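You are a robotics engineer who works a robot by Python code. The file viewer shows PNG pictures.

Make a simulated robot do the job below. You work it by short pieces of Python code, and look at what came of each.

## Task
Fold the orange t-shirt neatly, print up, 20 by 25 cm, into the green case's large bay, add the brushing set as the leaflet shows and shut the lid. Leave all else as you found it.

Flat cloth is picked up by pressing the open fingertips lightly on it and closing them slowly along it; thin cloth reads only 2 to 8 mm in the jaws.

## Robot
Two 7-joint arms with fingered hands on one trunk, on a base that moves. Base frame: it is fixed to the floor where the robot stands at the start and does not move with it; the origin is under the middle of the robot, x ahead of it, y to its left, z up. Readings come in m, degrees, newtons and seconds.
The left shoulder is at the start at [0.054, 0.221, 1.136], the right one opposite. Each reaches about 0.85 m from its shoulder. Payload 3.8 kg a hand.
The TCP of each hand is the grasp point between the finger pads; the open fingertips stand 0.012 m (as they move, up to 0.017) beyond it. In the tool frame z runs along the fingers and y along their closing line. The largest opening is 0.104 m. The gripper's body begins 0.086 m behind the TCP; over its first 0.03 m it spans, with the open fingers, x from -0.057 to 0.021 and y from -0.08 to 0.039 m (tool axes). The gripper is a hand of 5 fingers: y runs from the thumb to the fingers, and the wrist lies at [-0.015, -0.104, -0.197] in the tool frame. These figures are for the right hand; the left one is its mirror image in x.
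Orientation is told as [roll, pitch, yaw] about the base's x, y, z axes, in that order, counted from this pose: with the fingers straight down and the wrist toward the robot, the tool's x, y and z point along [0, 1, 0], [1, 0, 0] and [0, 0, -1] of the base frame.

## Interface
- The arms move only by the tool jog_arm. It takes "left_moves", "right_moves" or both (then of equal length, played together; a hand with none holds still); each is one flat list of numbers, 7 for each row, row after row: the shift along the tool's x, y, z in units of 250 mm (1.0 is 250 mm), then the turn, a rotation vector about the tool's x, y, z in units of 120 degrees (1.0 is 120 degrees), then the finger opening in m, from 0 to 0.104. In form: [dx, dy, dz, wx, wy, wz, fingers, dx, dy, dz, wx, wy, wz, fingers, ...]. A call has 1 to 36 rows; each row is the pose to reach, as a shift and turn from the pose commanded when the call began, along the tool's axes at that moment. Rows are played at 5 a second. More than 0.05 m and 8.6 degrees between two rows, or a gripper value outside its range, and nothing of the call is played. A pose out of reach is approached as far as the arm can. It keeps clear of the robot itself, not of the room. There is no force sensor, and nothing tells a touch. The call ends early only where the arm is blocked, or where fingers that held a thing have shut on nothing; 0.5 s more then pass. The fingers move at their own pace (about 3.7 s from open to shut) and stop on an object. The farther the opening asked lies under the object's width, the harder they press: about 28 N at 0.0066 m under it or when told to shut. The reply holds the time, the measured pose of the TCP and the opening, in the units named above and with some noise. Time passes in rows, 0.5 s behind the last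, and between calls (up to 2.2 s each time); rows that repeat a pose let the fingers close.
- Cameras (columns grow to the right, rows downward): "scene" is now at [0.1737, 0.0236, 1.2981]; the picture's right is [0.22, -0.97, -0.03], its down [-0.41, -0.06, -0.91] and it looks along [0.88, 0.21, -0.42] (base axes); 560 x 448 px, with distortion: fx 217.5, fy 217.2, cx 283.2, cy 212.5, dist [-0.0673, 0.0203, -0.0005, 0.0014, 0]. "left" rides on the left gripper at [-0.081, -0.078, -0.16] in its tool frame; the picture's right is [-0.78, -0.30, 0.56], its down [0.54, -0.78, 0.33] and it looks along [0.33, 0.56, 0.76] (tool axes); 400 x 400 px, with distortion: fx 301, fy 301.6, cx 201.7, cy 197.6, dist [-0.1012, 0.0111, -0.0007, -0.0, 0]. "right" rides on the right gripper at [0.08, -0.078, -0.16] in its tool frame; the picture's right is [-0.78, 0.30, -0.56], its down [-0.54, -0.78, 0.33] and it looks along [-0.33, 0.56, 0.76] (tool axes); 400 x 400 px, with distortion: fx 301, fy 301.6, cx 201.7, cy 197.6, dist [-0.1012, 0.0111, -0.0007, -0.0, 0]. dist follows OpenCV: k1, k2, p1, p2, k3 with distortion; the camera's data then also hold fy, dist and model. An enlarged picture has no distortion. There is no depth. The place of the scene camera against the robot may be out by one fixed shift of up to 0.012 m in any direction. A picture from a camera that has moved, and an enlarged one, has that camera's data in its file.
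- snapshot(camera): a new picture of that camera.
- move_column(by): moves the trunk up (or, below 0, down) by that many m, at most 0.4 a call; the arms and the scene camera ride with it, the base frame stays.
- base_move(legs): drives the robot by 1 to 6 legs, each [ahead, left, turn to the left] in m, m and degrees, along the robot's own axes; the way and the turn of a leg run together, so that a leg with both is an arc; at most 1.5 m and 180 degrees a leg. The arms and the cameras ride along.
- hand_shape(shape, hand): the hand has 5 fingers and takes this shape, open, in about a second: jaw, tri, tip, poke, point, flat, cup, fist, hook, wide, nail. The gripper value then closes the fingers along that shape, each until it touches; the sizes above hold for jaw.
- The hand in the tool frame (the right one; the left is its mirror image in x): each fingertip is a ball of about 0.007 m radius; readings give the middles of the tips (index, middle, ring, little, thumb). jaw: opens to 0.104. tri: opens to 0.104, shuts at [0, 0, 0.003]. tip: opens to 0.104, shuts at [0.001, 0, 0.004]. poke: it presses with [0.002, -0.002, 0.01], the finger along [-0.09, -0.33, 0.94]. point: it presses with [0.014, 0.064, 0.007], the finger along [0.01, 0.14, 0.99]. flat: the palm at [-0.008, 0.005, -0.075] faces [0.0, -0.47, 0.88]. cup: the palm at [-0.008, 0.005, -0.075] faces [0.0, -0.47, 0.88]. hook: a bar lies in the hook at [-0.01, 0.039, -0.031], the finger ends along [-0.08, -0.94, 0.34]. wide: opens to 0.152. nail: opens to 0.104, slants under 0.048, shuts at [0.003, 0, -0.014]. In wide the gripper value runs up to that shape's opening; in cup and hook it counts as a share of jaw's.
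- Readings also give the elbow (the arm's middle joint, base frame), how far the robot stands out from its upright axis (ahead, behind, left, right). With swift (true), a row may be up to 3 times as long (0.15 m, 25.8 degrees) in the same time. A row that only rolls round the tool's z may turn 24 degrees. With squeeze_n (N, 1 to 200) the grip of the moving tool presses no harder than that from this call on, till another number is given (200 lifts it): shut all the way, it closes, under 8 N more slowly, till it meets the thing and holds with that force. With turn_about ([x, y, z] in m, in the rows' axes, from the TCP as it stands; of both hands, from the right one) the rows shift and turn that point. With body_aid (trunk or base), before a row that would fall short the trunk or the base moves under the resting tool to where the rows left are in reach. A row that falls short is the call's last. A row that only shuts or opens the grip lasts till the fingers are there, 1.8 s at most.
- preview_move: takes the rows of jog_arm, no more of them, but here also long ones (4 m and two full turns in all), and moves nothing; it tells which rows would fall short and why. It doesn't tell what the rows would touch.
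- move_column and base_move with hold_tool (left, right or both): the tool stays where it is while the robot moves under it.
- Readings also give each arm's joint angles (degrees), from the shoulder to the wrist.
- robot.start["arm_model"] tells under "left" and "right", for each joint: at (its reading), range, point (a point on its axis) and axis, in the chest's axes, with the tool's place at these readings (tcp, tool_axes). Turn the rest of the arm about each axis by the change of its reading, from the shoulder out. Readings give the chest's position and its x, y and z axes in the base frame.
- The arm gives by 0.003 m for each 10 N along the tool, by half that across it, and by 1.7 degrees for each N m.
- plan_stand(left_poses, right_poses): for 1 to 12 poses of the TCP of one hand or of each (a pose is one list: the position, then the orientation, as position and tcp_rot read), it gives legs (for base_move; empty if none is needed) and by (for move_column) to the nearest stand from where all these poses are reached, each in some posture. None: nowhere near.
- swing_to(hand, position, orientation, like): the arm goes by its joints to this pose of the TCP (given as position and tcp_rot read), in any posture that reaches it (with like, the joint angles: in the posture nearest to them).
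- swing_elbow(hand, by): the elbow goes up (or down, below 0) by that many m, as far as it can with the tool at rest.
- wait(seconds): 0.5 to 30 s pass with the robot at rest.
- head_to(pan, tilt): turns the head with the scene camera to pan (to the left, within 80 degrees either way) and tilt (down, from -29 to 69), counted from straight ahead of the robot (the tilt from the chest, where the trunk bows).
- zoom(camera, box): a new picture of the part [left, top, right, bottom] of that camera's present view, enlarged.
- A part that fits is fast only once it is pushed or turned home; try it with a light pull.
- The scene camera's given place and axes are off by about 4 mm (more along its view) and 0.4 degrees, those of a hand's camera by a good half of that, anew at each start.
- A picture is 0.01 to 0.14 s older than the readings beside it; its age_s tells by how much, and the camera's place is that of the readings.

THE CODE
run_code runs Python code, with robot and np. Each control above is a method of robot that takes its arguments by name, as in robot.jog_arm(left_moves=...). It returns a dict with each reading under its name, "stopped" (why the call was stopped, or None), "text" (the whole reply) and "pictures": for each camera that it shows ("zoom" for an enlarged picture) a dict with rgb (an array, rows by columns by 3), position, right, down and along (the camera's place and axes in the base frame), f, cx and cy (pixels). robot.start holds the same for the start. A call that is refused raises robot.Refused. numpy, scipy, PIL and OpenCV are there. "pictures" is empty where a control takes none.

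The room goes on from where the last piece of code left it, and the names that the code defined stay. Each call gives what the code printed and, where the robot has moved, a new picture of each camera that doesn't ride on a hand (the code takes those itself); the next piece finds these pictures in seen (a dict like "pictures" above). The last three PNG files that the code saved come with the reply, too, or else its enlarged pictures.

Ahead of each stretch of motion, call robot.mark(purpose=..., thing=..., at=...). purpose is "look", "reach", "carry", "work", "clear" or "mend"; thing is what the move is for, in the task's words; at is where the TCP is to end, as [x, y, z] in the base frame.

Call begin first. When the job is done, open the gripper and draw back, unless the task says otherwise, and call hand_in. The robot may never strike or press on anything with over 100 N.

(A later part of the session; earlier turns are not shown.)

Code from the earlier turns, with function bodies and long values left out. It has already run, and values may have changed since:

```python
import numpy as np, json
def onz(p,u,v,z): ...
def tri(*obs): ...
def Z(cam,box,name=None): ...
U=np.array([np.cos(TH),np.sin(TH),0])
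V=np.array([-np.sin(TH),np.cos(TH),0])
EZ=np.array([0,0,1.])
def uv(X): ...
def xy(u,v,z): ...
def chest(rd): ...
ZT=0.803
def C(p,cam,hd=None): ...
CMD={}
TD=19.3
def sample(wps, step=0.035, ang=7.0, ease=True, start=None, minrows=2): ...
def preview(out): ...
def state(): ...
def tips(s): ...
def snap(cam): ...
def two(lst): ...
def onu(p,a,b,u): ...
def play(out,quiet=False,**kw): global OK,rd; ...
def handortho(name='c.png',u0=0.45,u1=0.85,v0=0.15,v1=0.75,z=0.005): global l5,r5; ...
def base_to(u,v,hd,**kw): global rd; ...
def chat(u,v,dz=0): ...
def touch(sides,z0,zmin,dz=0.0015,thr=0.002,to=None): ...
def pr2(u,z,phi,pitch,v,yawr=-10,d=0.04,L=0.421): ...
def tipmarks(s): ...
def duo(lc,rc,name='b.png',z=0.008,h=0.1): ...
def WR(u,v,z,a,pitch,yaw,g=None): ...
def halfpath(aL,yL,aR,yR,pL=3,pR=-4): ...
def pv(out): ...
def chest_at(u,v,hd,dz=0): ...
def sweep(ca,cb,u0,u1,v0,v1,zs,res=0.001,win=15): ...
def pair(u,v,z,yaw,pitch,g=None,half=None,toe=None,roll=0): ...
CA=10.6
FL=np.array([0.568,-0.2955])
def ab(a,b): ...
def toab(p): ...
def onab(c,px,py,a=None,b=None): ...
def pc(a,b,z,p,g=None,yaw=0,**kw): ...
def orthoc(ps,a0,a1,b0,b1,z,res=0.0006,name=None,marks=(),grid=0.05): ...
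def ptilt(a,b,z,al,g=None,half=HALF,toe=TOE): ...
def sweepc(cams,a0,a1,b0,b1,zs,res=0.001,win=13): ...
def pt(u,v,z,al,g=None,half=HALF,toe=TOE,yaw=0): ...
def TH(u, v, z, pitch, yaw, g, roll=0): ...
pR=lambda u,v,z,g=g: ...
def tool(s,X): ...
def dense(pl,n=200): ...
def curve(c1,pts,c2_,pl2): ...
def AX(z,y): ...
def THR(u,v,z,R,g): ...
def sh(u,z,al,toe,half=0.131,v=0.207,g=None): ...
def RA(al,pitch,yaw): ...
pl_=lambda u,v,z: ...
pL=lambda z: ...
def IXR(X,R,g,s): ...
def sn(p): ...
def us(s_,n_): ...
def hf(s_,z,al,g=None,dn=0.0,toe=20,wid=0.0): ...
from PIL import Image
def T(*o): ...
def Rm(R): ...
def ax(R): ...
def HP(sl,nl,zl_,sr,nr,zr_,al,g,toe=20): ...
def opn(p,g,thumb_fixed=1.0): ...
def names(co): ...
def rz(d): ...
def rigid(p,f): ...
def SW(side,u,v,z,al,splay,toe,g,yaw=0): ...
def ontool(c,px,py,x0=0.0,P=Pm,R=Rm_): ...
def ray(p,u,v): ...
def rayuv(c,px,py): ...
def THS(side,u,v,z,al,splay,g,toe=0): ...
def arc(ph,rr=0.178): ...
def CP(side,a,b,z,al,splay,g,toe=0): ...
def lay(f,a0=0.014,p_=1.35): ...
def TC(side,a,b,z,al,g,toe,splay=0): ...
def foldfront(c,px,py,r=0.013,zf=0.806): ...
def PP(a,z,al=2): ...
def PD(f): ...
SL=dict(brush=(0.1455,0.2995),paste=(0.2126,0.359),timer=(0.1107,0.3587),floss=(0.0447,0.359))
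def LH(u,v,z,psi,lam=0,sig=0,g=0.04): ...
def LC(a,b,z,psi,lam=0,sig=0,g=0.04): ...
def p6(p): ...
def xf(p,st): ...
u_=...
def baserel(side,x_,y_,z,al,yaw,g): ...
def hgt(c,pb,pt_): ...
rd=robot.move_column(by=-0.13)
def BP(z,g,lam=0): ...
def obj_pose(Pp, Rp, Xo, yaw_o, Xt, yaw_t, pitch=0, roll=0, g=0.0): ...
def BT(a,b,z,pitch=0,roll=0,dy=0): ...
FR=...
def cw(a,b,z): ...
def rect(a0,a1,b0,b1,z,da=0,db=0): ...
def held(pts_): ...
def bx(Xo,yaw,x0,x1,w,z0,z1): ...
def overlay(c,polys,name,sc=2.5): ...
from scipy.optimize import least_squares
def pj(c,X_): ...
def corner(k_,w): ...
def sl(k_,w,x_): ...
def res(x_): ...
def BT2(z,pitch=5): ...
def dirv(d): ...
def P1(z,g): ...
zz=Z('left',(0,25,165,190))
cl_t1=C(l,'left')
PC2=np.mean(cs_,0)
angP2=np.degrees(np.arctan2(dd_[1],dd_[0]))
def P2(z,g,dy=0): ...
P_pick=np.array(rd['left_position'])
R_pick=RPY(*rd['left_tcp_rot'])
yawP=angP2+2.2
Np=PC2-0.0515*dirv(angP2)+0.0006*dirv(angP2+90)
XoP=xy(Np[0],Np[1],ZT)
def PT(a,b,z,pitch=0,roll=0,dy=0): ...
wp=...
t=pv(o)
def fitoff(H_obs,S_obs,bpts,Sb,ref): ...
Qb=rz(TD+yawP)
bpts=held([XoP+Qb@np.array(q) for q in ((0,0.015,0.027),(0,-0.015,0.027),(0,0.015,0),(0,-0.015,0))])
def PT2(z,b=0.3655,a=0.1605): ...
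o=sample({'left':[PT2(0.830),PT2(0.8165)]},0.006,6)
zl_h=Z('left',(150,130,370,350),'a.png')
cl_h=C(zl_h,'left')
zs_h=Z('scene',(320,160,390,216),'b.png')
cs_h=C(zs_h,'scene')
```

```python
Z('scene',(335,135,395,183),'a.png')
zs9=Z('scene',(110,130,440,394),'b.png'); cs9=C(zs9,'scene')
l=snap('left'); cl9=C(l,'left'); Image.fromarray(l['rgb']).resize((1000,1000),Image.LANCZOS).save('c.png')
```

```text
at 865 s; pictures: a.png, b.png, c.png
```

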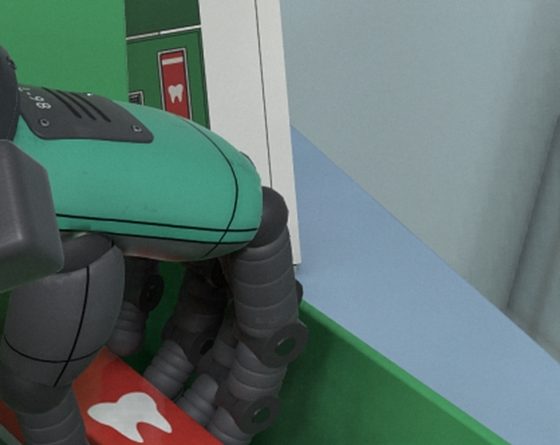

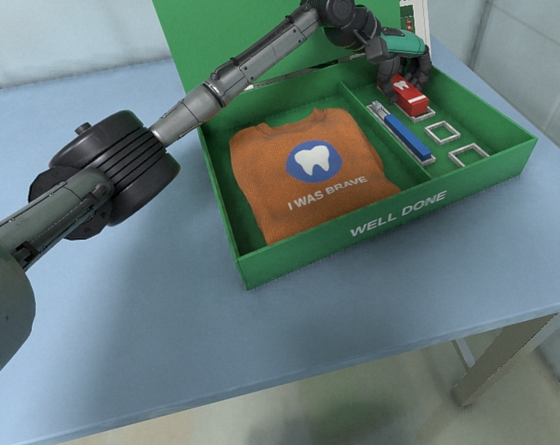

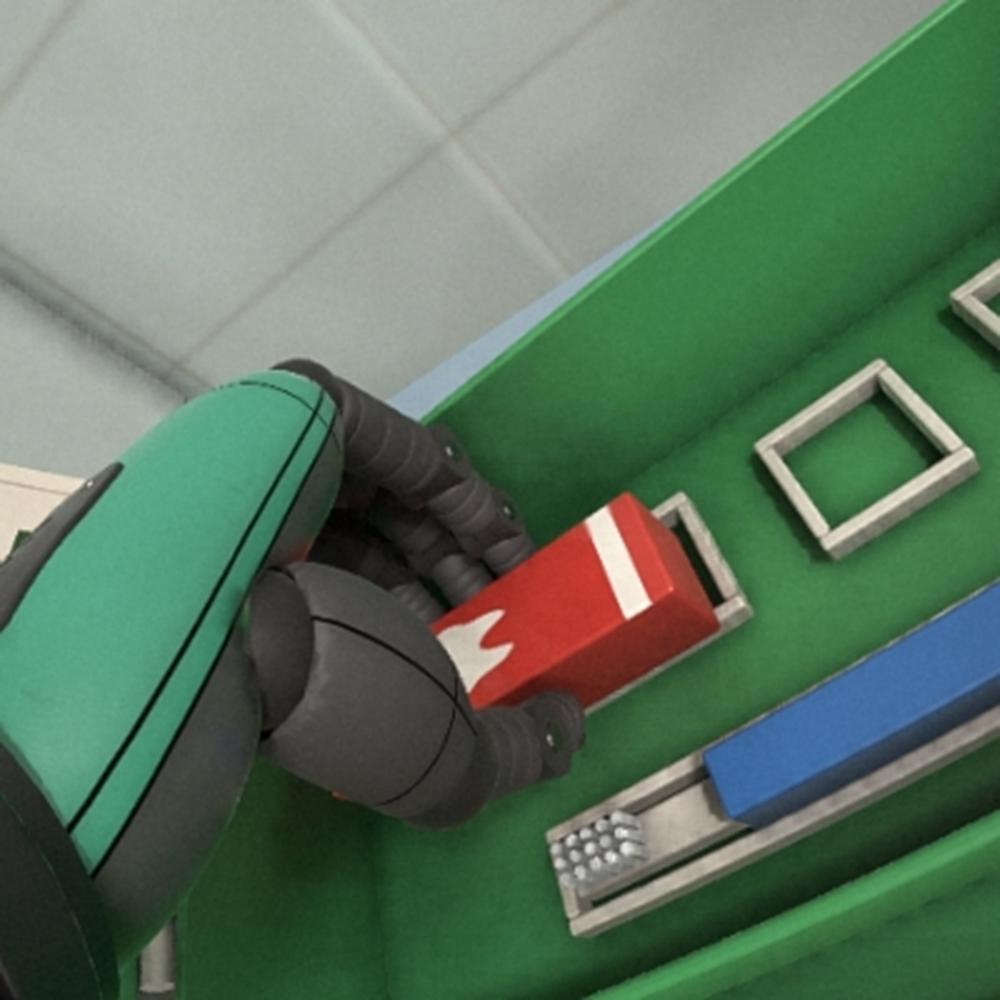

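```python
def S25(q): return ((q[0]+0.5)*2.5,(q[1]+0.5)*2.5)
def S2(q): return ((q[0]+0.5)*2,(q[1]+0.5)*2)
bpts=held([XoP+Qb@np.array(q) for q in ((0,0.015,0.027),(0,-0.015,0.027),(0,0.015,0),(0,-0.015,0))])
xo=fitoff([(k_,w,S25(q)) for k_,w,q in [('paste','NR',(215,122)),('paste','NL',(263,200)),('timer','FR',(269,89)),('timer','NR',(362,27)),('timer','FL',(319,157)),('brush','FR',(123,361))]],
 [(k_,w,S2(q)) for k_,w,q in [('paste','NL',(297,332)),('paste','NR',(398,296)),('timer','FL',(343,372)),('timer','FR',(440,335)),('timer','NR',(522,402)),('brush','FL',(60,264))]],
 bpts,[S2(q) for q in ((285,257),(365,230),(277,317),(356,290))],(0.16,0.359))
print([np.round(toab(uv(X_)),4).tolist() for X_ in bpts])
print([np.round(pj(cl_h,X_),1).tolist() for X_ in bpts],'seen (210,190),(177,121),(243,215)')
for nm,(px,py,z_) in dict(FLt=(237,260,0.871),FRt=(537,141,0.871),FLb=(248,290,ZT)).items(): print(nm,np.round(toab(uv(onz(cs9,px,py,z_))),4))
```

```text
[  0.0014   0.0166   0.0004   0.0747 -43.3366  29.0921]
[[2.4, -8.0], [0.2, 2.3], [-8.0, -3.0], [-2.8, -7.2], [4.5, 18.5], [-8.7, 2.6], [1.4, 3.9], [3.8, 2.9], [-3.0, -2.2], [3.3, -1.4], [8.2, 2.3], [-2.4, 6.6], [8.5, -7.3], [-3.3, -5.8], [1.4, 1.5], [-14.1, 3.4]]
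[[0.1613, 0.3506, 0.8452], [0.1611, 0.3806, 0.8455], [0.1614, 0.3509, 0.8182], [0.1612, 0.3809, 0.8185]]
[[210.3, 185.4], [177.5, 118.3], [245.9, 216.0], [212.3, 151.7]] seen (210,190),(177,121),(243,215)
FLt [-0.0016  0.0082  0.871 ]
FRt [-0.0054  0.4049  0.871 ]
FLb [-0.0021  0.0066  0.803 ]
at 865 s; pictures: none, as the robot has not moved
```

```python
XoPL=XoP+Qb@np.array([0,0.015,0])   # near bottom-left corner
def PT3(b,z,roll,a=0.1590): return obj_pose(P_pick,R_pick,XoPL,yawP,cw(a,b,z),CA-0.7,0,roll,0.02)
robot.mark(purpose='mend',thing='toothpaste (lean the hand clear of the wall)',at=list(map(float,PT3(0.3592,0.812,-14)[0])))
o=sample({'left':[PT3(0.3505,0.824,-5,0.1605),PT3(0.3535,0.826,-13,0.160)]},0.005,4)
t=pv(o); print(t[:200])
play(o,True)
rd=robot.swing_elbow(hand='left',by=0.06); print(rd['stopped']); state(); print(np.round(uv(np.array(rd['left_elbow'])),3))
o=sample({'left':[PT3(0.3585,0.8175,-14)]},0.004,4)
play(o); print(np.round(uv(np.array(rd['left_elbow'])),3))
zl_h=Z('left',(150,130,370,350),'a.png'); cl_h=C(zl_h,'left')
zs_h=Z('scene',(320,150,400,214),'b.png'); cs_h=C(zs_h,'scene')
```

```text
every row is in reach
None
t 868.2 stopped None chest [ 0.2374 -0.3061  1.0776]
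left uvz [ 0.8357 -0.6183  0.8485] err mm [ 0.4  0.  -0.9] rot [  0.5 -23.  -82.6] open 0.0262 q [81, 39, -67, 76, 92, -35, -25]
right uvz [ 0.4482 -0.7178  0.8471] err mm [ 0.6 -0.1 -0.1] rot [  2.6 -52.5 -26. ] open 0.0445 q [-29, 24, 8, 144, 8, -11, 16]
[ 0.679 -0.15   0.984]
t 869.5 stopped None chest [ 0.2374 -0.3061  1.0777]
left uvz [ 0.8361 -0.623   0.8406] err mm [ 0.9 -0.  -0.5] rot [  0.7 -24.1 -82.7] open 0.0262 q [79, 38, -67, 75, 92, -34, -27]
right uvz [ 0.448  -0.7178  0.847 ] err mm [ 0.5 -0.2 -0.2] rot [  2.6 -52.5 -26. ] open 0.0445 q [-29, 24, 8, 144, 8, -11, 16]
[ 0.677 -0.154  0.977]
at 870 s; pictures: scene, a.png, b.png
```

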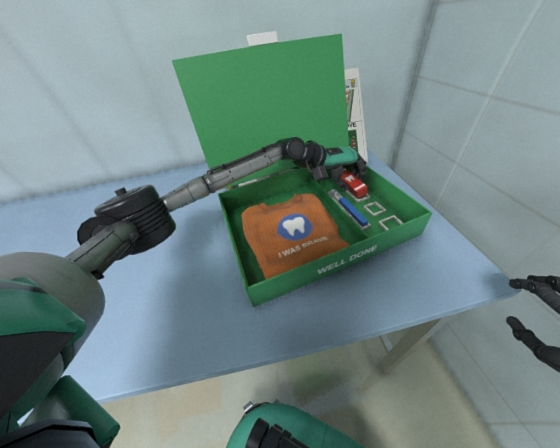

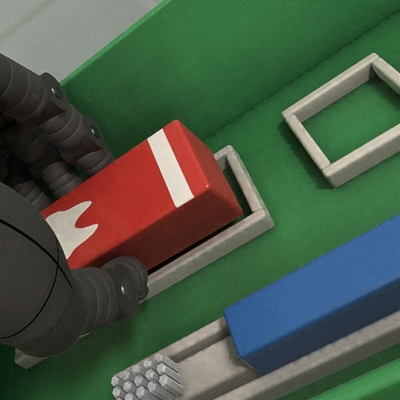

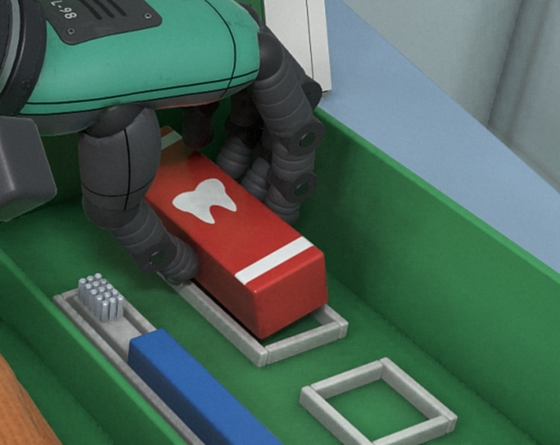

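```python
o={'left':[PT3(0.3605,0.8172,-14.5,0.158),PT3(0.3608,0.8145,-15,0.158),PT3(0.3608,0.8120,-15,0.158)]}
robot.mark(purpose='carry',thing='toothpaste (into its slot)',at=list(map(float,o['left'][-1][0])))
play(o)
zl_h=Z('left',(150,130,370,350),'a.png'); cl_h=C(zl_h,'left')
zs_h=Z('scene',(320,150,400,214),'b.png'); cs_h=C(zs_h,'scene')
```

```text
t 870.4 stopped None chest [ 0.2371 -0.3059  1.0781]
left uvz [ 0.8351 -0.6249  0.8358] err mm [ 0.6  0.1 -0. ] rot [  0.9 -24.9 -82.8] open 0.0262 q [79, 38, -68, 74, 94, -32, -28]
right uvz [ 0.4481 -0.7177  0.847 ] err mm [ 0.5 -0.1 -0.2] rot [  2.6 -52.5 -26. ] open 0.0445 q [-29, 24, 8, 144, 8, -11, 16]
at 870 s; pictures: scene, a.png, b.png
```

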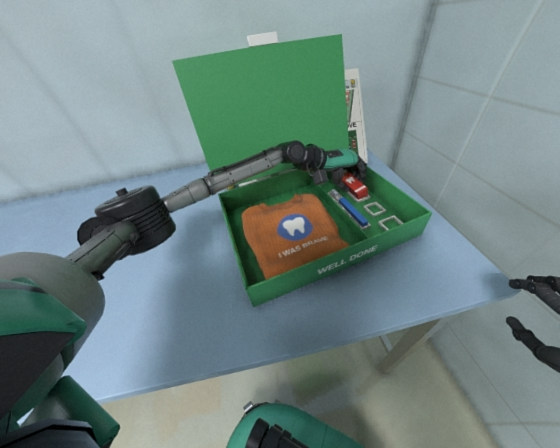

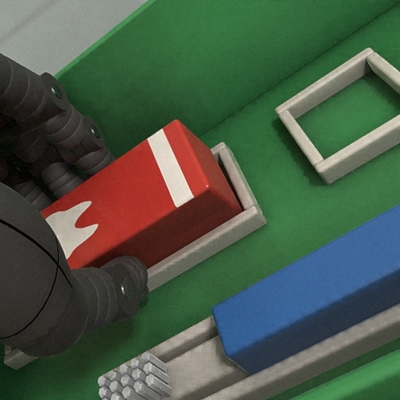

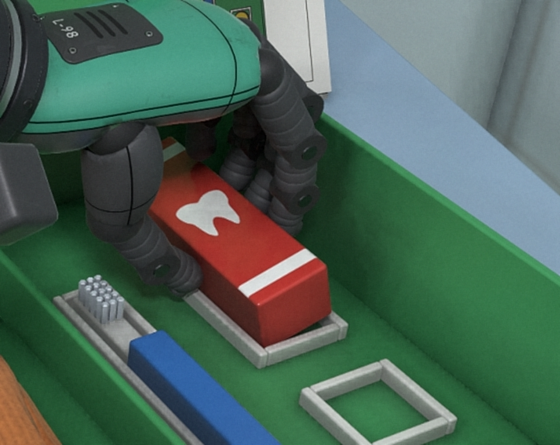

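```python
pz=CMD['left']; pz=[pz[0].copy(),pz[1].copy(),0.02]
o={'left':[[pz[0]+pz[1][:,1]*0.0005,pz[1],0.035]]*3}
w2=[[pz[0]+EZ*0.018-pz[1][:,2]*0.008,pz[1],0.037],[pz[0]+EZ*0.035-pz[1][:,2]*0.035,pz[1],0.04]]
o['left']=o['left']+sample({'left':w2},0.014,6,start={'left':o['left'][-1]})['left']
robot.mark(purpose='clear',thing='toothpaste',at=list(map(float,w2[-1][0])))
play(o)
zl_h=Z('left',(120,120,400,400),'a.png'); cl_h=C(zl_h,'left')
zs_h=Z('scene',(320,160,410,232),'b.png'); cs_h=C(zs_h,'scene')
```

```text
t 873.4 stopped None chest [ 0.2371 -0.306   1.0781]
left uvz [ 0.8324 -0.6099  0.9025] err mm [ 0.2  0.5 -0. ] rot [  1.  -24.9 -82.9] open 0.0376 q [84, 43, -66, 81, 92, -38, -21]
right uvz [ 0.448  -0.7178  0.847 ] err mm [ 0.5 -0.2 -0.2] rot [  2.6 -52.5 -26. ] open 0.0445 q [-29, 24, 8, 144, 8, -11, 16]
at 873 s; pictures: scene, a.png, b.png
```

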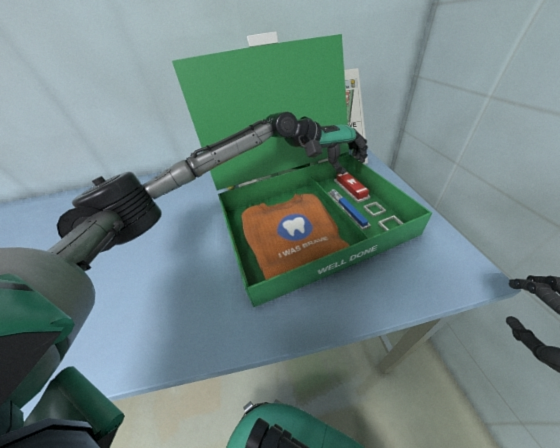

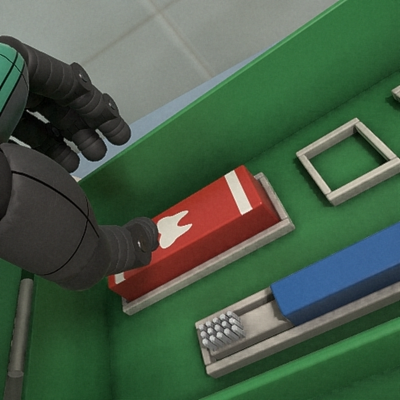

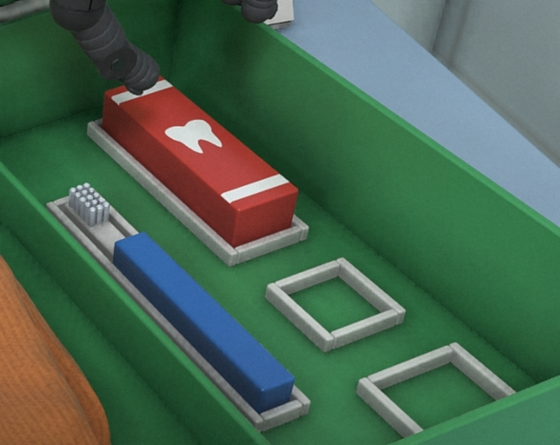

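```python
obsH=[('paste','NR',(263,172)),('paste','NL',(292,224)),('paste','FL',(122,308)),('timer','FR',(295,152)),('timer','NR',(356,118)),('timer','FL',(330,198)),('brush','FR',(194,323)),('brush','FL',(206,370))]
for k_,w,q in obsH:
    p=toab(uv(onz(cl_h,*q,0.8135))); print(k_,w,np.round(np.array(p[:2])-corner(k_,w),4))
print('leaflet corner',np.round(uv(onz(cl_t1,425/2.5,335/2.5,ZT)),3),np.round(toab(uv(onz(cl_t1,425/2.5,335/2.5,ZT))),3))
print('stand foot',np.round(uv(onz(cl_t1,255/2.5,368/2.5,ZT)),3))
print('leaflet edge',[np.round(uv(onu(cl_t1,30/2.5,235/2.5,u_)) if False else uv(onz(cl_t1,30/2.5,235/2.5,z_)),3).tolist() for z_ in (0.93,0.95,0.97)])
print('timer top',np.round(uv(onz(cl_t1,342/2.5,358/2.5,0.857)),3),'base',np.round(uv(onz(cl_t1,420/2.5,395/2.5,ZT)),3))
Image.fromarray(cl_t1['rgb'][110:190,90:190]).resize((1000,800),Image.BICUBIC).save('a.png')
```

```text
paste NR [0.0005 0.0176]
paste NL [0.001  0.0182]
paste FL [0.0008 0.022 ]
timer FR [0.0003 0.0194]
timer NR [0.0015 0.0181]
timer FL [-0.0004  0.0205]
brush FR [0.001  0.0187]
brush FL [0.0007 0.0208]
leaflet corner [ 0.977 -0.321  0.803] [0.397 0.101 0.803]
stand foot [ 1.16  -0.38   0.803]
leaflet edge [[1.467, -0.615, 0.93], [1.317, -0.502, 0.95], [1.168, -0.39, 0.97]]
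timer top [ 0.974 -0.272  0.857] base [ 0.976 -0.281  0.803]
at 873 s; pictures: a.png
```

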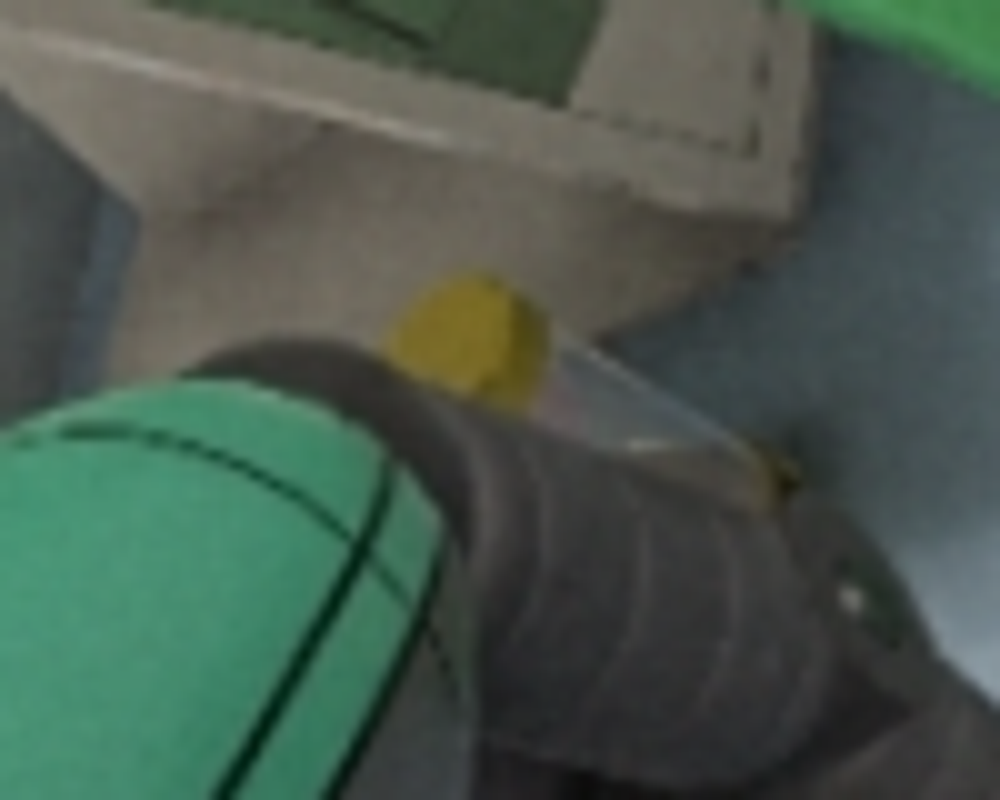

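```python
czz=C(zz,'left')
def rot2(q): return (q[1]/2.5,399-q[0]/2.5)
for nm,q in dict(bl=(212,978),bmid=(800,682)).items(): print(nm,np.round(uv(onz(czz,*rot2(q),ZT)),4))
print('bl t1',np.round(uv(onz(cl_t1,427/2.5,333/2.5,ZT)),4))
def plane(c,q1,q2):
    o_,d1=ray(c,*q1); _,d2=ray(c,*q2); n_=np.cross(d1,d2); return o_,n_/np.linalg.norm(n_)
o1,n1=plane(czz,rot2((205,950)),rot2((108,0))); o2,n2=plane(cl_t1,(415/2.5,322/2.5),(0,222/2.5))
dl=np.cross(n1,n2); dl/=dl[2]; print('angle between planes',np.degrees(np.arccos(abs(n1@n2))))
for z_ in (0.803,0.88,0.95):
    Xl=np.linalg.solve(np.array([n1,n2,[0,0,1]]),np.array([n1@o1,n2@o2,z_])); print(np.round(uv(Xl),4))
s_=snap('scene'); cS=C(s_,'scene')
print('right corner',np.round(uv(onz(cS,367,164,ZT)),3))
Image.fromarray(np.hstack([np.array(Image.fromarray(czz['rgb']).resize((800,800))),np.array(Image.fromarray(cl_t1['rgb'][0:200,0:200]).resize((800,800),Image.BICUBIC))])).save('a.png')
```

```text
bl [ 0.9784 -0.3271  0.803 ]
bmid [ 0.9698 -0.6735  0.803 ]
bl t1 [ 0.9754 -0.3221  0.803 ]
angle between planes 13.99500246453985
[ 0.9874 -0.3361  0.803 ]
[ 1.0317 -0.3357  0.88  ]
[ 1.072  -0.3354  0.95  ]
right corner [ 0.964 -0.728  0.803]
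at 873 s; pictures: a.png
```

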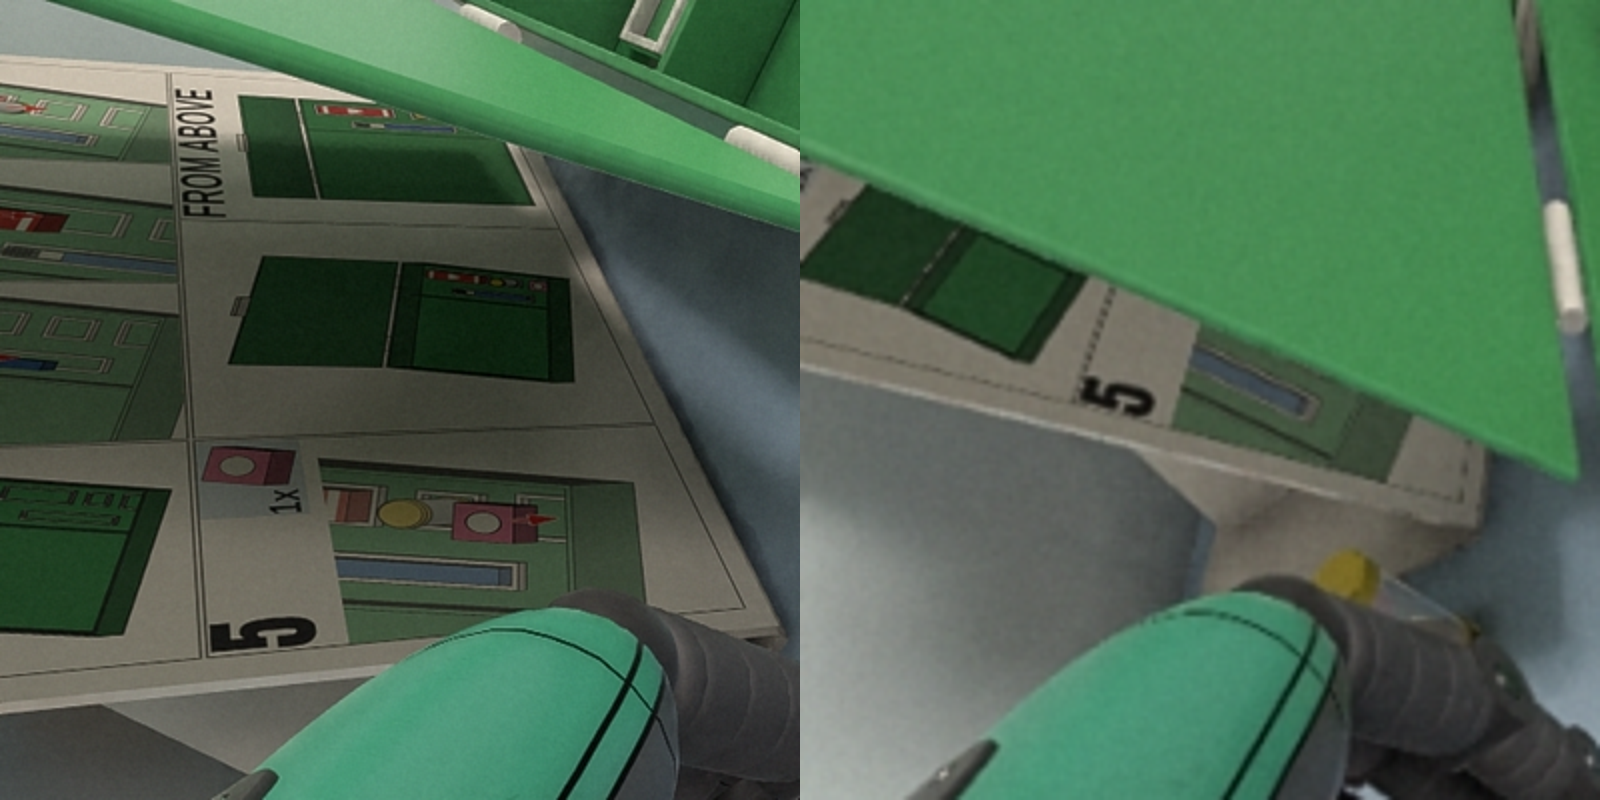

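```python
FL_old=FL.copy(); CA_old=CA
pref=ab(0.2126+0.0007,0.359+0.0175)      # paste slot centre, now
CA=10.0; FL=np.array([0.,0.]); FL=np.array(pref)-np.array(ab(0.2126,0.359)); print(FL,FL_old,np.round(toab([*FL_old,0.8]),4))
def spheres(g):
    yt=g/2+0.007
    S=[(-0.006,yt,0.004,.008),(-0.006,yt+0.004,-0.007,.009),(-0.006,yt+0.009,-0.029,.011),(-0.007,(yt+0.038)/2,-0.054,.011),(-0.008,0.029,-0.079,.013),
       (0.011,yt,0.004,.008),(0.011,yt+0.011,-0.008,.010),(0.011,yt+0.022,-0.030,.011),(0.011,(yt+0.055)/2,-0.052,.011),(0.011,0.033,-0.075,.013),
       (0.028,yt,0,.008),(0.028,yt+0.009,-0.012,.010),(0.029,yt+0.018,-0.033,.011),(0.03,0.03,-0.078,.013),
       (0.043,yt,-0.012,.008),(0.046,yt+0.010,-0.042,.011),(0.047,0.025,-0.085,.012),
       (0,-yt,0.003,.008),(0,-yt-0.012,-0.014,.011),(0,-yt-0.014,-0.04,.012),(0,-0.04-0.4*(yt-0.026),-0.06,.018),(0,-0.033,-0.09,.018),
       (0.0,0.005,-0.095,.02),(0.036,0.005,-0.095,.02),(0.0,-0.035,-0.118,.022),(0.034,-0.035,-0.118,.022),(0.015,-0.065,-0.14,.036),(0.015,-0.085,-0.168,.04),(0.015,-0.104,-0.197,.05),
       (-0.081,-0.078,-0.16,.026),(-0.04,-0.095,-0.18,.012)]
    return np.array(S)
def boxd(Pn,lo,hi):
    d=np.maximum(np.maximum(lo-Pn,Pn-hi),0); ins=np.minimum(np.max(np.maximum(lo-Pn,Pn-hi),axis=1),0); return np.linalg.norm(d,axis=1)+ins
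def clear(p,extra=(),skip=()):
    S=spheres(p[2]); Xw=p[0]+S[:,:3]@p[1].T; rr=S[:,3]
    Q=np.stack([Xw@U,Xw@V,Xw[:,2]],1); ca,sa=np.cos(np.radians(CA)),np.sin(np.radians(CA))
    d0=Q[:,:2]-FL; A=np.stack([d0[:,0]*ca+d0[:,1]*sa,d0[:,0]*sa-d0[:,1]*ca,Q[:,2]],1)
    t_=np.radians(16.5); Ld=np.stack([(A[:,0]-0.30)*np.cos(t_)-(A[:,2]-0.872)*np.sin(t_),A[:,1],(A[:,0]-0.30)*np.sin(t_)+(A[:,2]-0.872)*np.cos(t_)],1)
    t_=np.radians(30); Lf=np.stack([(Q[:,0]-0.977)*np.cos(t_)-(Q[:,2]-0.803)*np.sin(t_),Q[:,1],(Q[:,0]-0.977)*np.sin(t_)+(Q[:,2]-0.803)*np.cos(t_)],1)
    ob=dict(lid=boxd(Ld,np.array([-0.002,-0.003,0]),np.array([0.007,0.404,0.32])),leaf=boxd(Lf,np.array([0,-0.73,0]),np.array([0.12,-0.324,0.32])),table=Q[:,2]-0.803,
      back=boxd(A,np.array([0.289,0,0.8]),np.array([0.2925,0.401,0.871])),front=boxd(A,np.array([0,0,0.8]),np.array([0.003,0.401,0.871])),
      left=boxd(A,np.array([0,0,0.8]),np.array([0.2925,0.003,0.871])),right=boxd(A,np.array([0,0.398,0.8]),np.array([0.2925,0.401,0.871])),
      div=boxd(A,np.array([0,0.2665,0.8]),np.array([0.29,0.2695,0.836])),shirt=boxd(A,np.array([0.01,0.01,0.8]),np.array([0.27,0.25,0.84])),
      brush=boxd(A,np.array([0.07,0.292,0.8]),np.array([0.22,0.307,0.824])),paste=boxd(A,np.array([0.159,0.344,0.8]),np.array([0.266,0.374,0.833])))
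    for nm,kind,lo,hi in extra: ob[nm]=boxd(A if kind=='ab' else Q,np.array(lo),np.array(hi))
    res_={k_:float(np.min(v_-rr)) for k_,v_ in ob.items() if k_ not in skip}
    return res_
cp0,cR0=chest(rd); SHL=cp0+cR0@np.array([0.04,0.221,0]); print(np.round(uv(SHL),3))
def reach(p): return np.linalg.norm(p[0]+p[1]@np.array([0.015,-0.104,-0.197])-SHL)
def worst(c): k_=min(c,key=c.get); return k_,round(c[k_],4)
# check the model on the paste contact
print({k_:round(v_,4) for k_,v_ in clear(LC(0.205,0.351,0.838,-92,10,0,0.027)).items()})
TI=np.array([0.976,-0.268]); flo=('floss','uv',(1.045,-0.256,0.8),(1.089,-0.212,0.825))
out=[]
for psi in range(-110,11,10):
  for lam in (0,5,10,15,20):
    for sig in range(-30,51,10):
        p=LH(*TI,0.843,psi,lam,sig,0.044); c=clear(p,[flo])
        if reach(p)<0.595: out.append((min(c.values()),psi,lam,sig,worst(c),round(reach(p),3)))
out.sort(reverse=True)
for x_ in out[:25]: print(x_[1:])
```

```text
[ 0.5719 -0.3126] [ 0.568  -0.2955] [-0.0007 -0.0175  0.8   ]
[ 0.398 -0.149  1.069]
{'lid': 0.0349, 'leaf': 0.0986, 'table': 0.0205, 'back': 0.0267, 'front': 0.1437, 'left': 0.2039, 'right': 0.0018, 'div': 0.035, 'shirt': 0.0537, 'brush': 0.0124, 'paste': -0.0034}
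(-100, 15, -30, ('table', 0.022), np.float64(0.527))
(-110, 15, -30, ('table', 0.022), np.float64(0.556))
(0, 15, 40, ('table', 0.0217), np.float64(0.457))
(-10, 15, 40, ('table', 0.0217), np.float64(0.483))
(-30, 15, 10, ('table', 0.0216), np.float64(0.478))
(-40, 15, 10, ('table', 0.0216), np.float64(0.5))
(-50, 15, 10, ('table', 0.0216), np.float64(0.524))
(-10, 15, 20, ('lid', 0.0216), np.float64(0.455))
(-50, 15, 0, ('table', 0.0216), np.float64(0.496))
(10, 15, 40, ('lid', 0.0216), np.float64(0.435))
(-110, 10, -30, ('leaf', 0.0215), np.float64(0.549))
(-20, 15, 30, ('floss', 0.0212), np.float64(0.493))
(-30, 15, 20, ('lid', 0.0209), np.float64(0.499))
(-40, 15, 20, ('floss', 0.0207), np.float64(0.525))
(-100, 15, -20, ('leaf', 0.0204), np.float64(0.557))
(-50, 15, 20, ('floss', 0.0201), np.float64(0.554))
(-110, 5, -30, ('leaf', 0.0199), np.float64(0.542))
(10, 20, 40, ('table', 0.0199), np.float64(0.43))
(0, 20, 40, ('table', 0.0199), np.float64(0.451))
(-10, 20, 40, ('table', 0.0199), np.float64(0.478))
(-50, 10, 10, ('lid', 0.0198), np.float64(0.532))
(-90, 15, -20, ('leaf', 0.0198), np.float64(0.53))
(0, 20, 30, ('table', 0.0196), np.float64(0.438))
(-10, 20, 30, ('table', 0.0196), np.float64(0.46))
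(-20, 20, 30, ('table', 0.0196), np.float64(0.486))
at 873 s; pictures: none, as the robot has not moved
```

```python
out=[]
for lam in (0,5,10):
  for sig in range(-30,41,10):
    bp=max(((min(clear(p,[flo],('table',)).values()),psi,round(float(reach(p)),3)) for psi in range(-110,11,5) for p in [LH(*TI,0.843,psi,lam,sig,0.044)] if reach(p)<0.59),default=None)
    bs=max(((min(clear(p,[],('table',)).values()),psi,round(float(reach(p)),3)) for psi in range(-90,11,5) for p in [LC(0.1107,0.3587,0.846,psi,lam,sig,0.036)] if reach(p)<0.58),default=None)
    if bp and bs: print(lam,sig,'pick',np.round(bp,4),'place',np.round(bs,4))
```

```text
0 -30 pick [   0.0174 -110.        0.536 ] place [ -0.0055 -90.       0.479 ]
0 -20 pick [   0.0133 -100.        0.545 ] place [  0.001 -25.      0.571]
0 -10 pick [   0.0099 -105.        0.587 ] place [ 0.0136 -5.      0.58  ]
0 0 pick [  0.0128 -45.       0.517 ] place [0.0131 5.     0.564 ]
0 10 pick [  0.0059 -65.       0.58  ] place [ 0.0125 10.      0.54  ]
0 20 pick [  0.0064 -55.       0.587 ] place [ 0.0107 10.      0.508 ]
0 30 pick [  0.0122 -40.       0.575 ] place [ 0.0063 -5.      0.462 ]
0 40 pick [  0.0146 -15.       0.522 ] place [ 0.0042 -5.      0.442 ]
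5 -30 pick [   0.0199 -110.        0.542 ] place [ -0.0036 -30.       0.577 ]
5 -20 pick [   0.0156 -100.        0.549 ] place [  0.0043 -20.       0.573 ]
5 -10 pick [  0.0127 -70.       0.52  ] place [ 0.0142 -5.      0.575 ]
5 0 pick [  0.0183 -45.       0.505 ] place [0.0143 0.     0.552 ]
5 10 pick [  0.0114 -60.       0.562 ] place [ 0.0143 10.      0.539 ]
5 20 pick [  0.0169 -55.       0.58  ] place [ 0.0129 10.      0.508 ]
5 30 pick [  0.0139 -35.       0.552 ] place [ 0.0083 -5.      0.458 ]
5 40 pick [  0.0172 -15.       0.513 ] place [ 0.0056 -5.      0.439 ]
10 -30 pick [   0.0215 -110.        0.549 ] place [ -0.002 -30.      0.568]
10 -20 pick [   0.0179 -105.        0.565 ] place [  0.0078 -15.       0.579 ]
10 -10 pick [  0.0159 -70.       0.516 ] place [ 0.0152 -5.      0.571 ]
10 0 pick [  0.0215 -45.       0.495 ] place [0.0154 0.     0.549 ]
10 10 pick [  0.0198 -50.       0.532 ] place [ 0.0156 10.      0.539 ]
10 20 pick [  0.0191 -55.       0.573 ] place [ 0.0148 10.      0.508 ]
10 30 pick [  0.017 -25.      0.515] place [ 0.0099 -5.      0.455 ]
10 40 pick [  0.0201 -10.       0.49  ] place [ 0.0069 -5.      0.437 ]
at 873 s; pictures: none, as the robot has not moved
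```

```python
def chk(o,extra=(),skip=('table',)):
    w_=[worst(clear(p,extra,skip)) for p in o['left']]; i=int(np.argmin([x_[1] for x_ in w_])); return i,w_[i],round(max(float(reach(p)) for p in o['left']),3)
go=[LC(0.19,0.28,0.935,-90,20,0,0.042),LC(0.17,0.08,0.945,-85,12,0,0.046),LH(0.79,-0.15,0.935,-62,8,0,0.048),LH(0.90,-0.135,0.905,-50,7,0,0.048),LH(0.955,-0.175,0.888,-47,7,0,0.048)]
fin=[LH(0.974,-0.23,0.883,-47,7,0,0.046),LH(*TI,0.878,-47,7,0,0.046),LH(*TI,0.843,-47,7,0,0.046)]
o=sample({'left':go+fin},0.02,6); print(chk(o,[flo]))
o=sample({'left':go},0.036,6)
t=pv(o); print(t[:300],len(o['left']))
if 'every row' in t:
    robot.mark(purpose='reach',thing='sand timer',at=list(map(float,fin[-1][0])))
    play(o); print(np.round(uv(np.array(rd['left_elbow'])),3))
    l=snap('left'); cl_t3=C(l,'left'); Image.fromarray(l['rgb']).resize((1000,1000),Image.LANCZOS).save('a.png')
```

```text
(39, ('lid', 0.0154), 0.506)
every row is in reach 21
t 878.1 stopped None chest [ 0.237  -0.3055  1.0787]
left uvz [ 0.9557 -0.175   0.8882] err mm [0.7 0.  0.2] rot [  0.1  -7.  -46.9] open 0.0473 q [81, 92, -68, 88, 105, -48, -20]
right uvz [ 0.448  -0.7177  0.8472] err mm [ 0.4 -0.   0. ] rot [  2.6 -52.5 -26. ] open 0.0445 q [-29, 24, 8, 144, 8, -10, 16]
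[0.585 0.077 1.073]
at 878 s; pictures: scene, a.png
```

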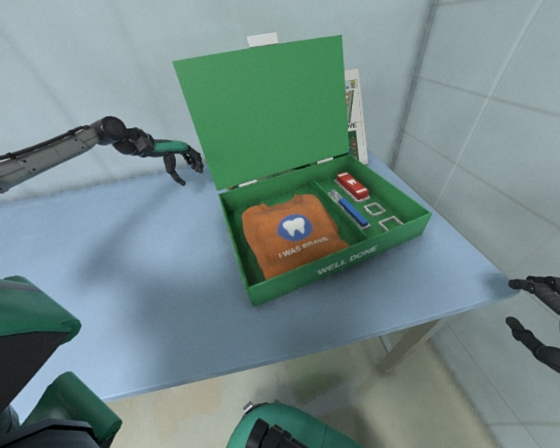

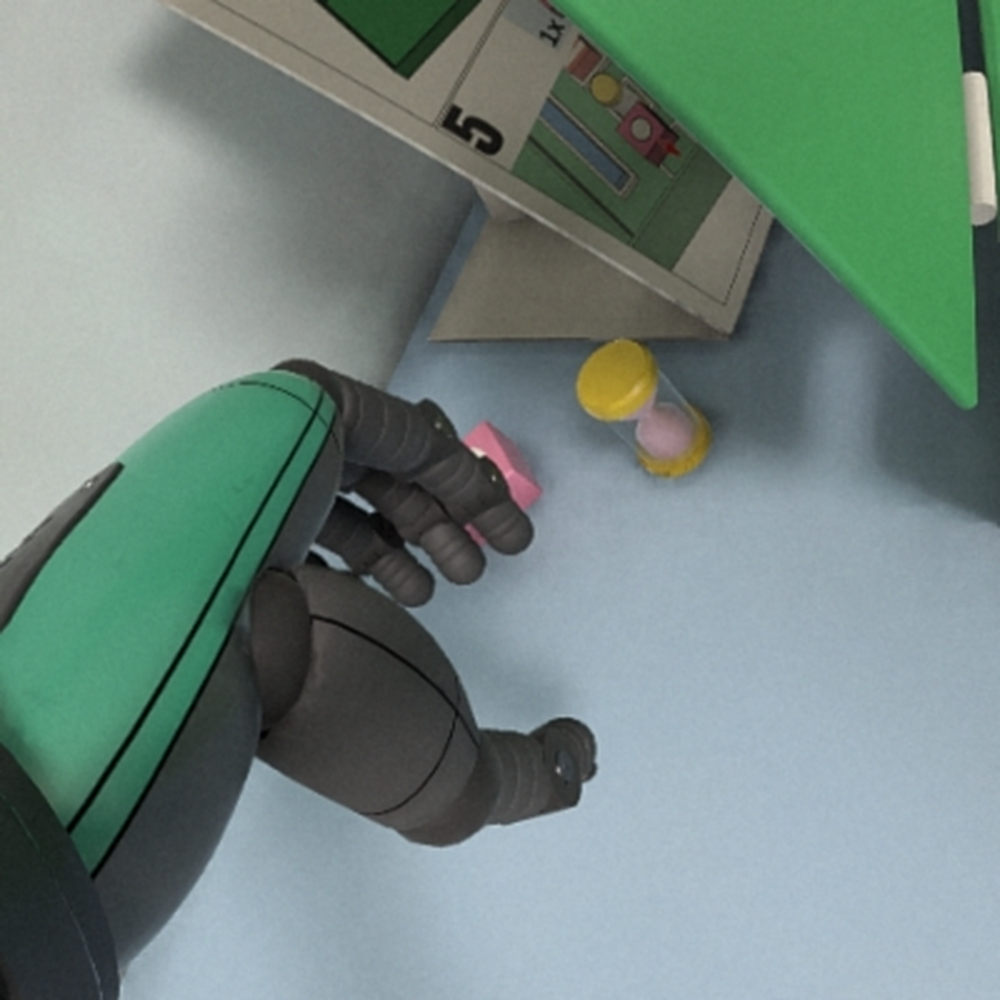

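```python
zt=Z('left',(220,125,295,200),'a.png'); ct=C(zt,'left')
X,e=tri((cl_t3,612/2.5-0.5,377/2.5-0.5),(cl_t1,334/2.5,356/2.5)); print(np.round(uv(X),4),e)
print('leaflet corner',np.round(uv(onz(cl_t3,732/2.5,337/2.5,ZT)),4),'lid corner',[np.round(toab(uv(onz(cl_t3,972/2.5,407/2.5,z_))),3).tolist() for z_ in (0.87,0.88)])
```

```text
[ 0.9768 -0.2682  0.8623] [0.0039, 0.0039]
leaflet corner [ 0.9786 -0.3215  0.803 ] lid corner [[0.304, -0.002, 0.87], [0.303, -0.008, 0.88]]
at 878 s; pictures: a.png
```

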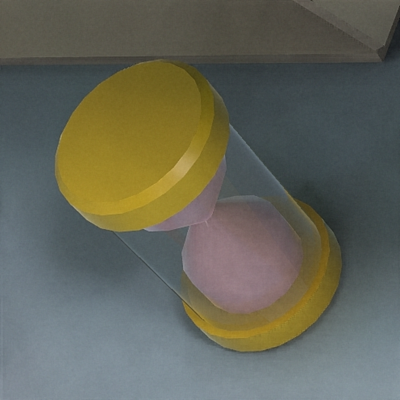

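```python
top_pts=[(55,168),(60,138),(82,105),(118,74),(160,60),(190,66),(212,95),(210,135),(175,185),(135,210),(95,215),(68,197)]   # upper rim of the top cap
bot_pts=[(341,262),(335,295),(315,322),(285,343),(245,352),(215,343)]  # lower rim of the bottom cap
def res(x_):
    r_1=[np.linalg.norm(np.array(uv(onz(ct,*q,x_[3])))[:2]-x_[:2])-x_[2] for q in top_pts]
    r_2=[np.linalg.norm(np.array(uv(onz(ct,*q,ZT+0.001)))[:2]-x_[:2])-x_[2] for q in bot_pts]
    return np.array(r_1+r_2)*1000
f_=least_squares(res,[0.976,-0.268,0.014,0.857]); print(np.round(f_.x,4),np.round(f_.fun,1))
TI=f_.x[:2]
```

```text
[ 0.9864 -0.2714  0.0146  0.8541] [ 0.2  0.3 -0.2 -0.   0.1 -0.  -0.2  0.  -0.   0.1  0.2 -0.3  0.   0.2
 -0.  -0.1 -0.1 -0.1]
at 878 s; pictures: none, as the robot has not moved
```

```python
psiT=-46
GT=TI-0.0025*dirv(psiT+90)
def TP(z,g): return LH(*GT,z,psiT,7,0,g)
wp=[LH(0.977,-0.235,0.882,psiT,7,0,0.046),TP(0.875,0.046),TP(0.841,0.046)]
o=sample({'left':wp},0.014,6); print(chk(o,[flo]),{k_:round(v_,3) for k_,v_ in clear(wp[-1],[flo]).items() if v_<0.03})
t=pv(o); print(t[:300],len(o['left']))
if 'every row' in t and chk(o,[flo])[1][1]>0.01:
    play(o); print(np.round(uv(np.array(rd['left_elbow'])),3),tips('left'))
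    zl_g=Z('left',(130,150,330,350),'a.png'); cl_g=C(zl_g,'left')
    Z('scene',(110,100,250,212),'b.png');
```

```text
(10, ('leaf', 0.013), 0.512) {'lid': 0.013, 'leaf': 0.013, 'table': 0.023, 'floss': 0.026}
every row is in reach 12
t 880.8 stopped None chest [ 0.2369 -0.3051  1.0793]
left uvz [ 0.9853 -0.2727  0.8411] err mm [0.8 0.4 0.1] rot [  0.1  -6.9 -46.3] open 0.0462 q [82, 75, -71, 80, 91, -44, -9]
right uvz [ 0.4481 -0.7177  0.8472] err mm [ 0.5 -0.1  0. ] rot [  2.6 -52.5 -26. ] open 0.0445 q [-29, 24, 8, 144, 8, -10, 16]
[0.637 0.017 1.043] [[ 1.0015 -0.2984  0.8409]
 [ 1.014  -0.2875  0.8404]
 [ 1.0262 -0.2755  0.8447]
 [ 1.0378 -0.2647  0.8574]
 [ 0.9647 -0.2508  0.8347]]
at 881 s; pictures: scene, a.png, b.png
```

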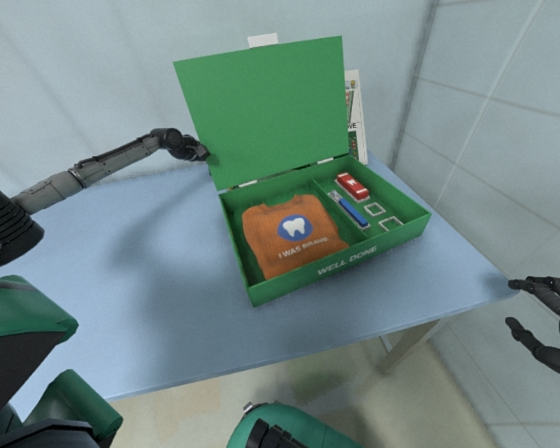

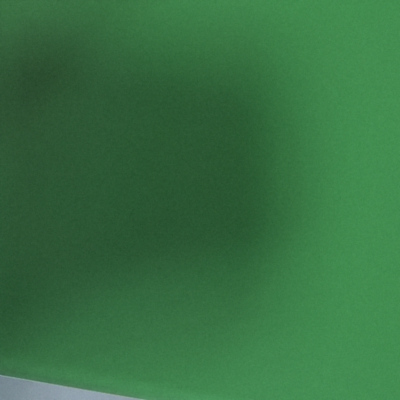

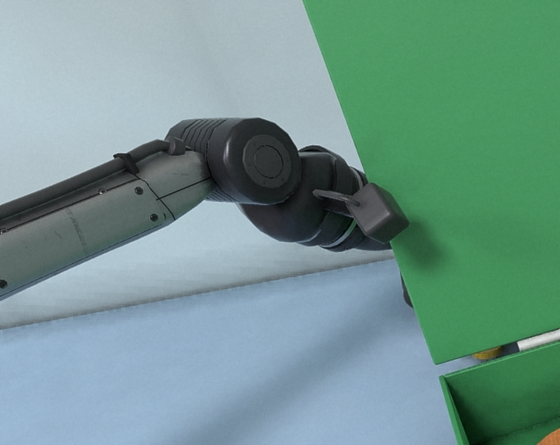

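```python
print(state())
print(CMD)
print(FR,SL)
```

```text
t 880.8 stopped None chest [ 0.2369 -0.3051  1.0793]
left uvz [ 0.9853 -0.2727  0.8411] err mm [0.8 0.4 0.1] rot [  0.1  -6.9 -46.3] open 0.0462 q [82, 75, -71, 80, 91, -44, -9]
right uvz [ 0.4481 -0.7177  0.8472] err mm [ 0.5 -0.1  0. ] rot [  2.6 -52.5 -26. ] open 0.0445 q [-29, 24, 8, 144, 8, -10, 16]
None
{'left': [array([1.0195, 0.0677, 0.841 ]), array([[ 0.4493,  0.8867,  0.1089],
       [ 0.8934, -0.446 , -0.0548],
       [ 0.    ,  0.1219, -0.9925]]), 0.046], 'right': [array([ 0.6596, -0.5294,  0.8472]), array([[ 0.0821,  0.6032,  0.7933],
       [ 0.9963, -0.0709, -0.0493],
       [ 0.0265,  0.7944, -0.6068]]), 0.045]}
{'brush': (0.0665, 0.2245, 0.2872, 0.3126), 'paste': (0.153, 0.272, 0.338, 0.38), 'timer': (0.0907, 0.1305, 0.3387, 0.379), 'floss': (0.021, 0.068, 0.3355, 0.383)} {'brush': (0.1455, 0.2995), 'paste': (0.2126, 0.359), 'timer': (0.1107, 0.3587), 'floss': (0.0447, 0.359)}
at 881 s; pictures: none, as the robot has not moved
```

```python
s=robot.snapshot(camera='scene')
from PIL import Image
Image.fromarray(s['pictures']['scene']['rgb']).resize((1120,896),Image.LANCZOS).save('s0.png')
```

```text
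at 881 s; pictures: s0.png
```

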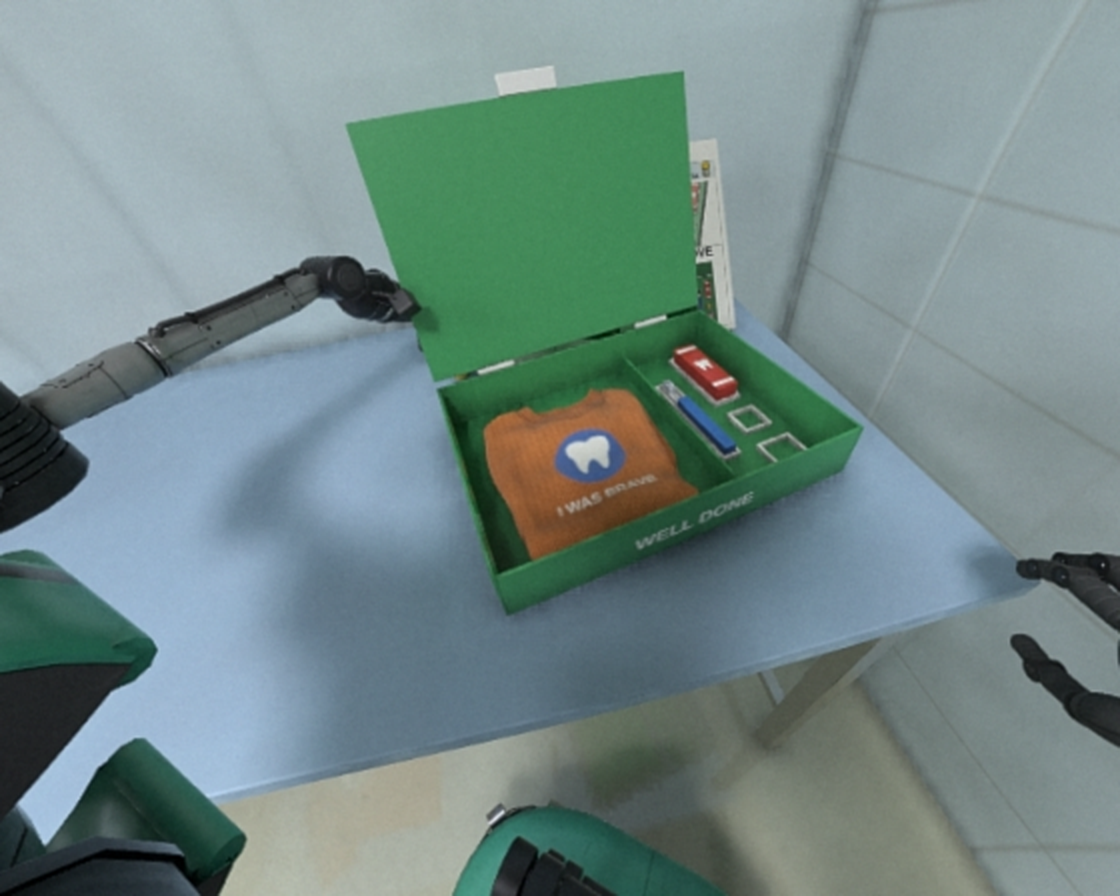

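```python
robot.mark(purpose='reach',thing='timer of the brushing set',at=CMD['left'][0].tolist())
p=TP(0.841,0.018)
play({'left':[p]*4},squeeze_n=6)
print(tips('left'))
sv=Z('scene',[150,110,260,210],'z1.png')
```

```text
t 882.7 stopped None chest [ 0.2368 -0.3051  1.0793]
left uvz [ 0.9851 -0.273   0.841 ] err mm [0.5 0.1 0. ] rot [  0.1  -6.9 -46.3] open 0.0205 q [82, 75, -71, 80, 91, -44, -9]
right uvz [ 0.448  -0.7177  0.8471] err mm [ 0.4 -0.  -0.1] rot [  2.6 -52.5 -26. ] open 0.0445 q [-29, 24, 8, 144, 8, -10, 16]
[[ 0.9934 -0.2909  0.8392]
 [ 1.0059 -0.279   0.8387]
 [ 1.0134 -0.2633  0.8422]
 [ 1.0261 -0.252   0.8563]
 [ 0.9731 -0.2603  0.8363]]
at 883 s; pictures: scene, z1.png
```

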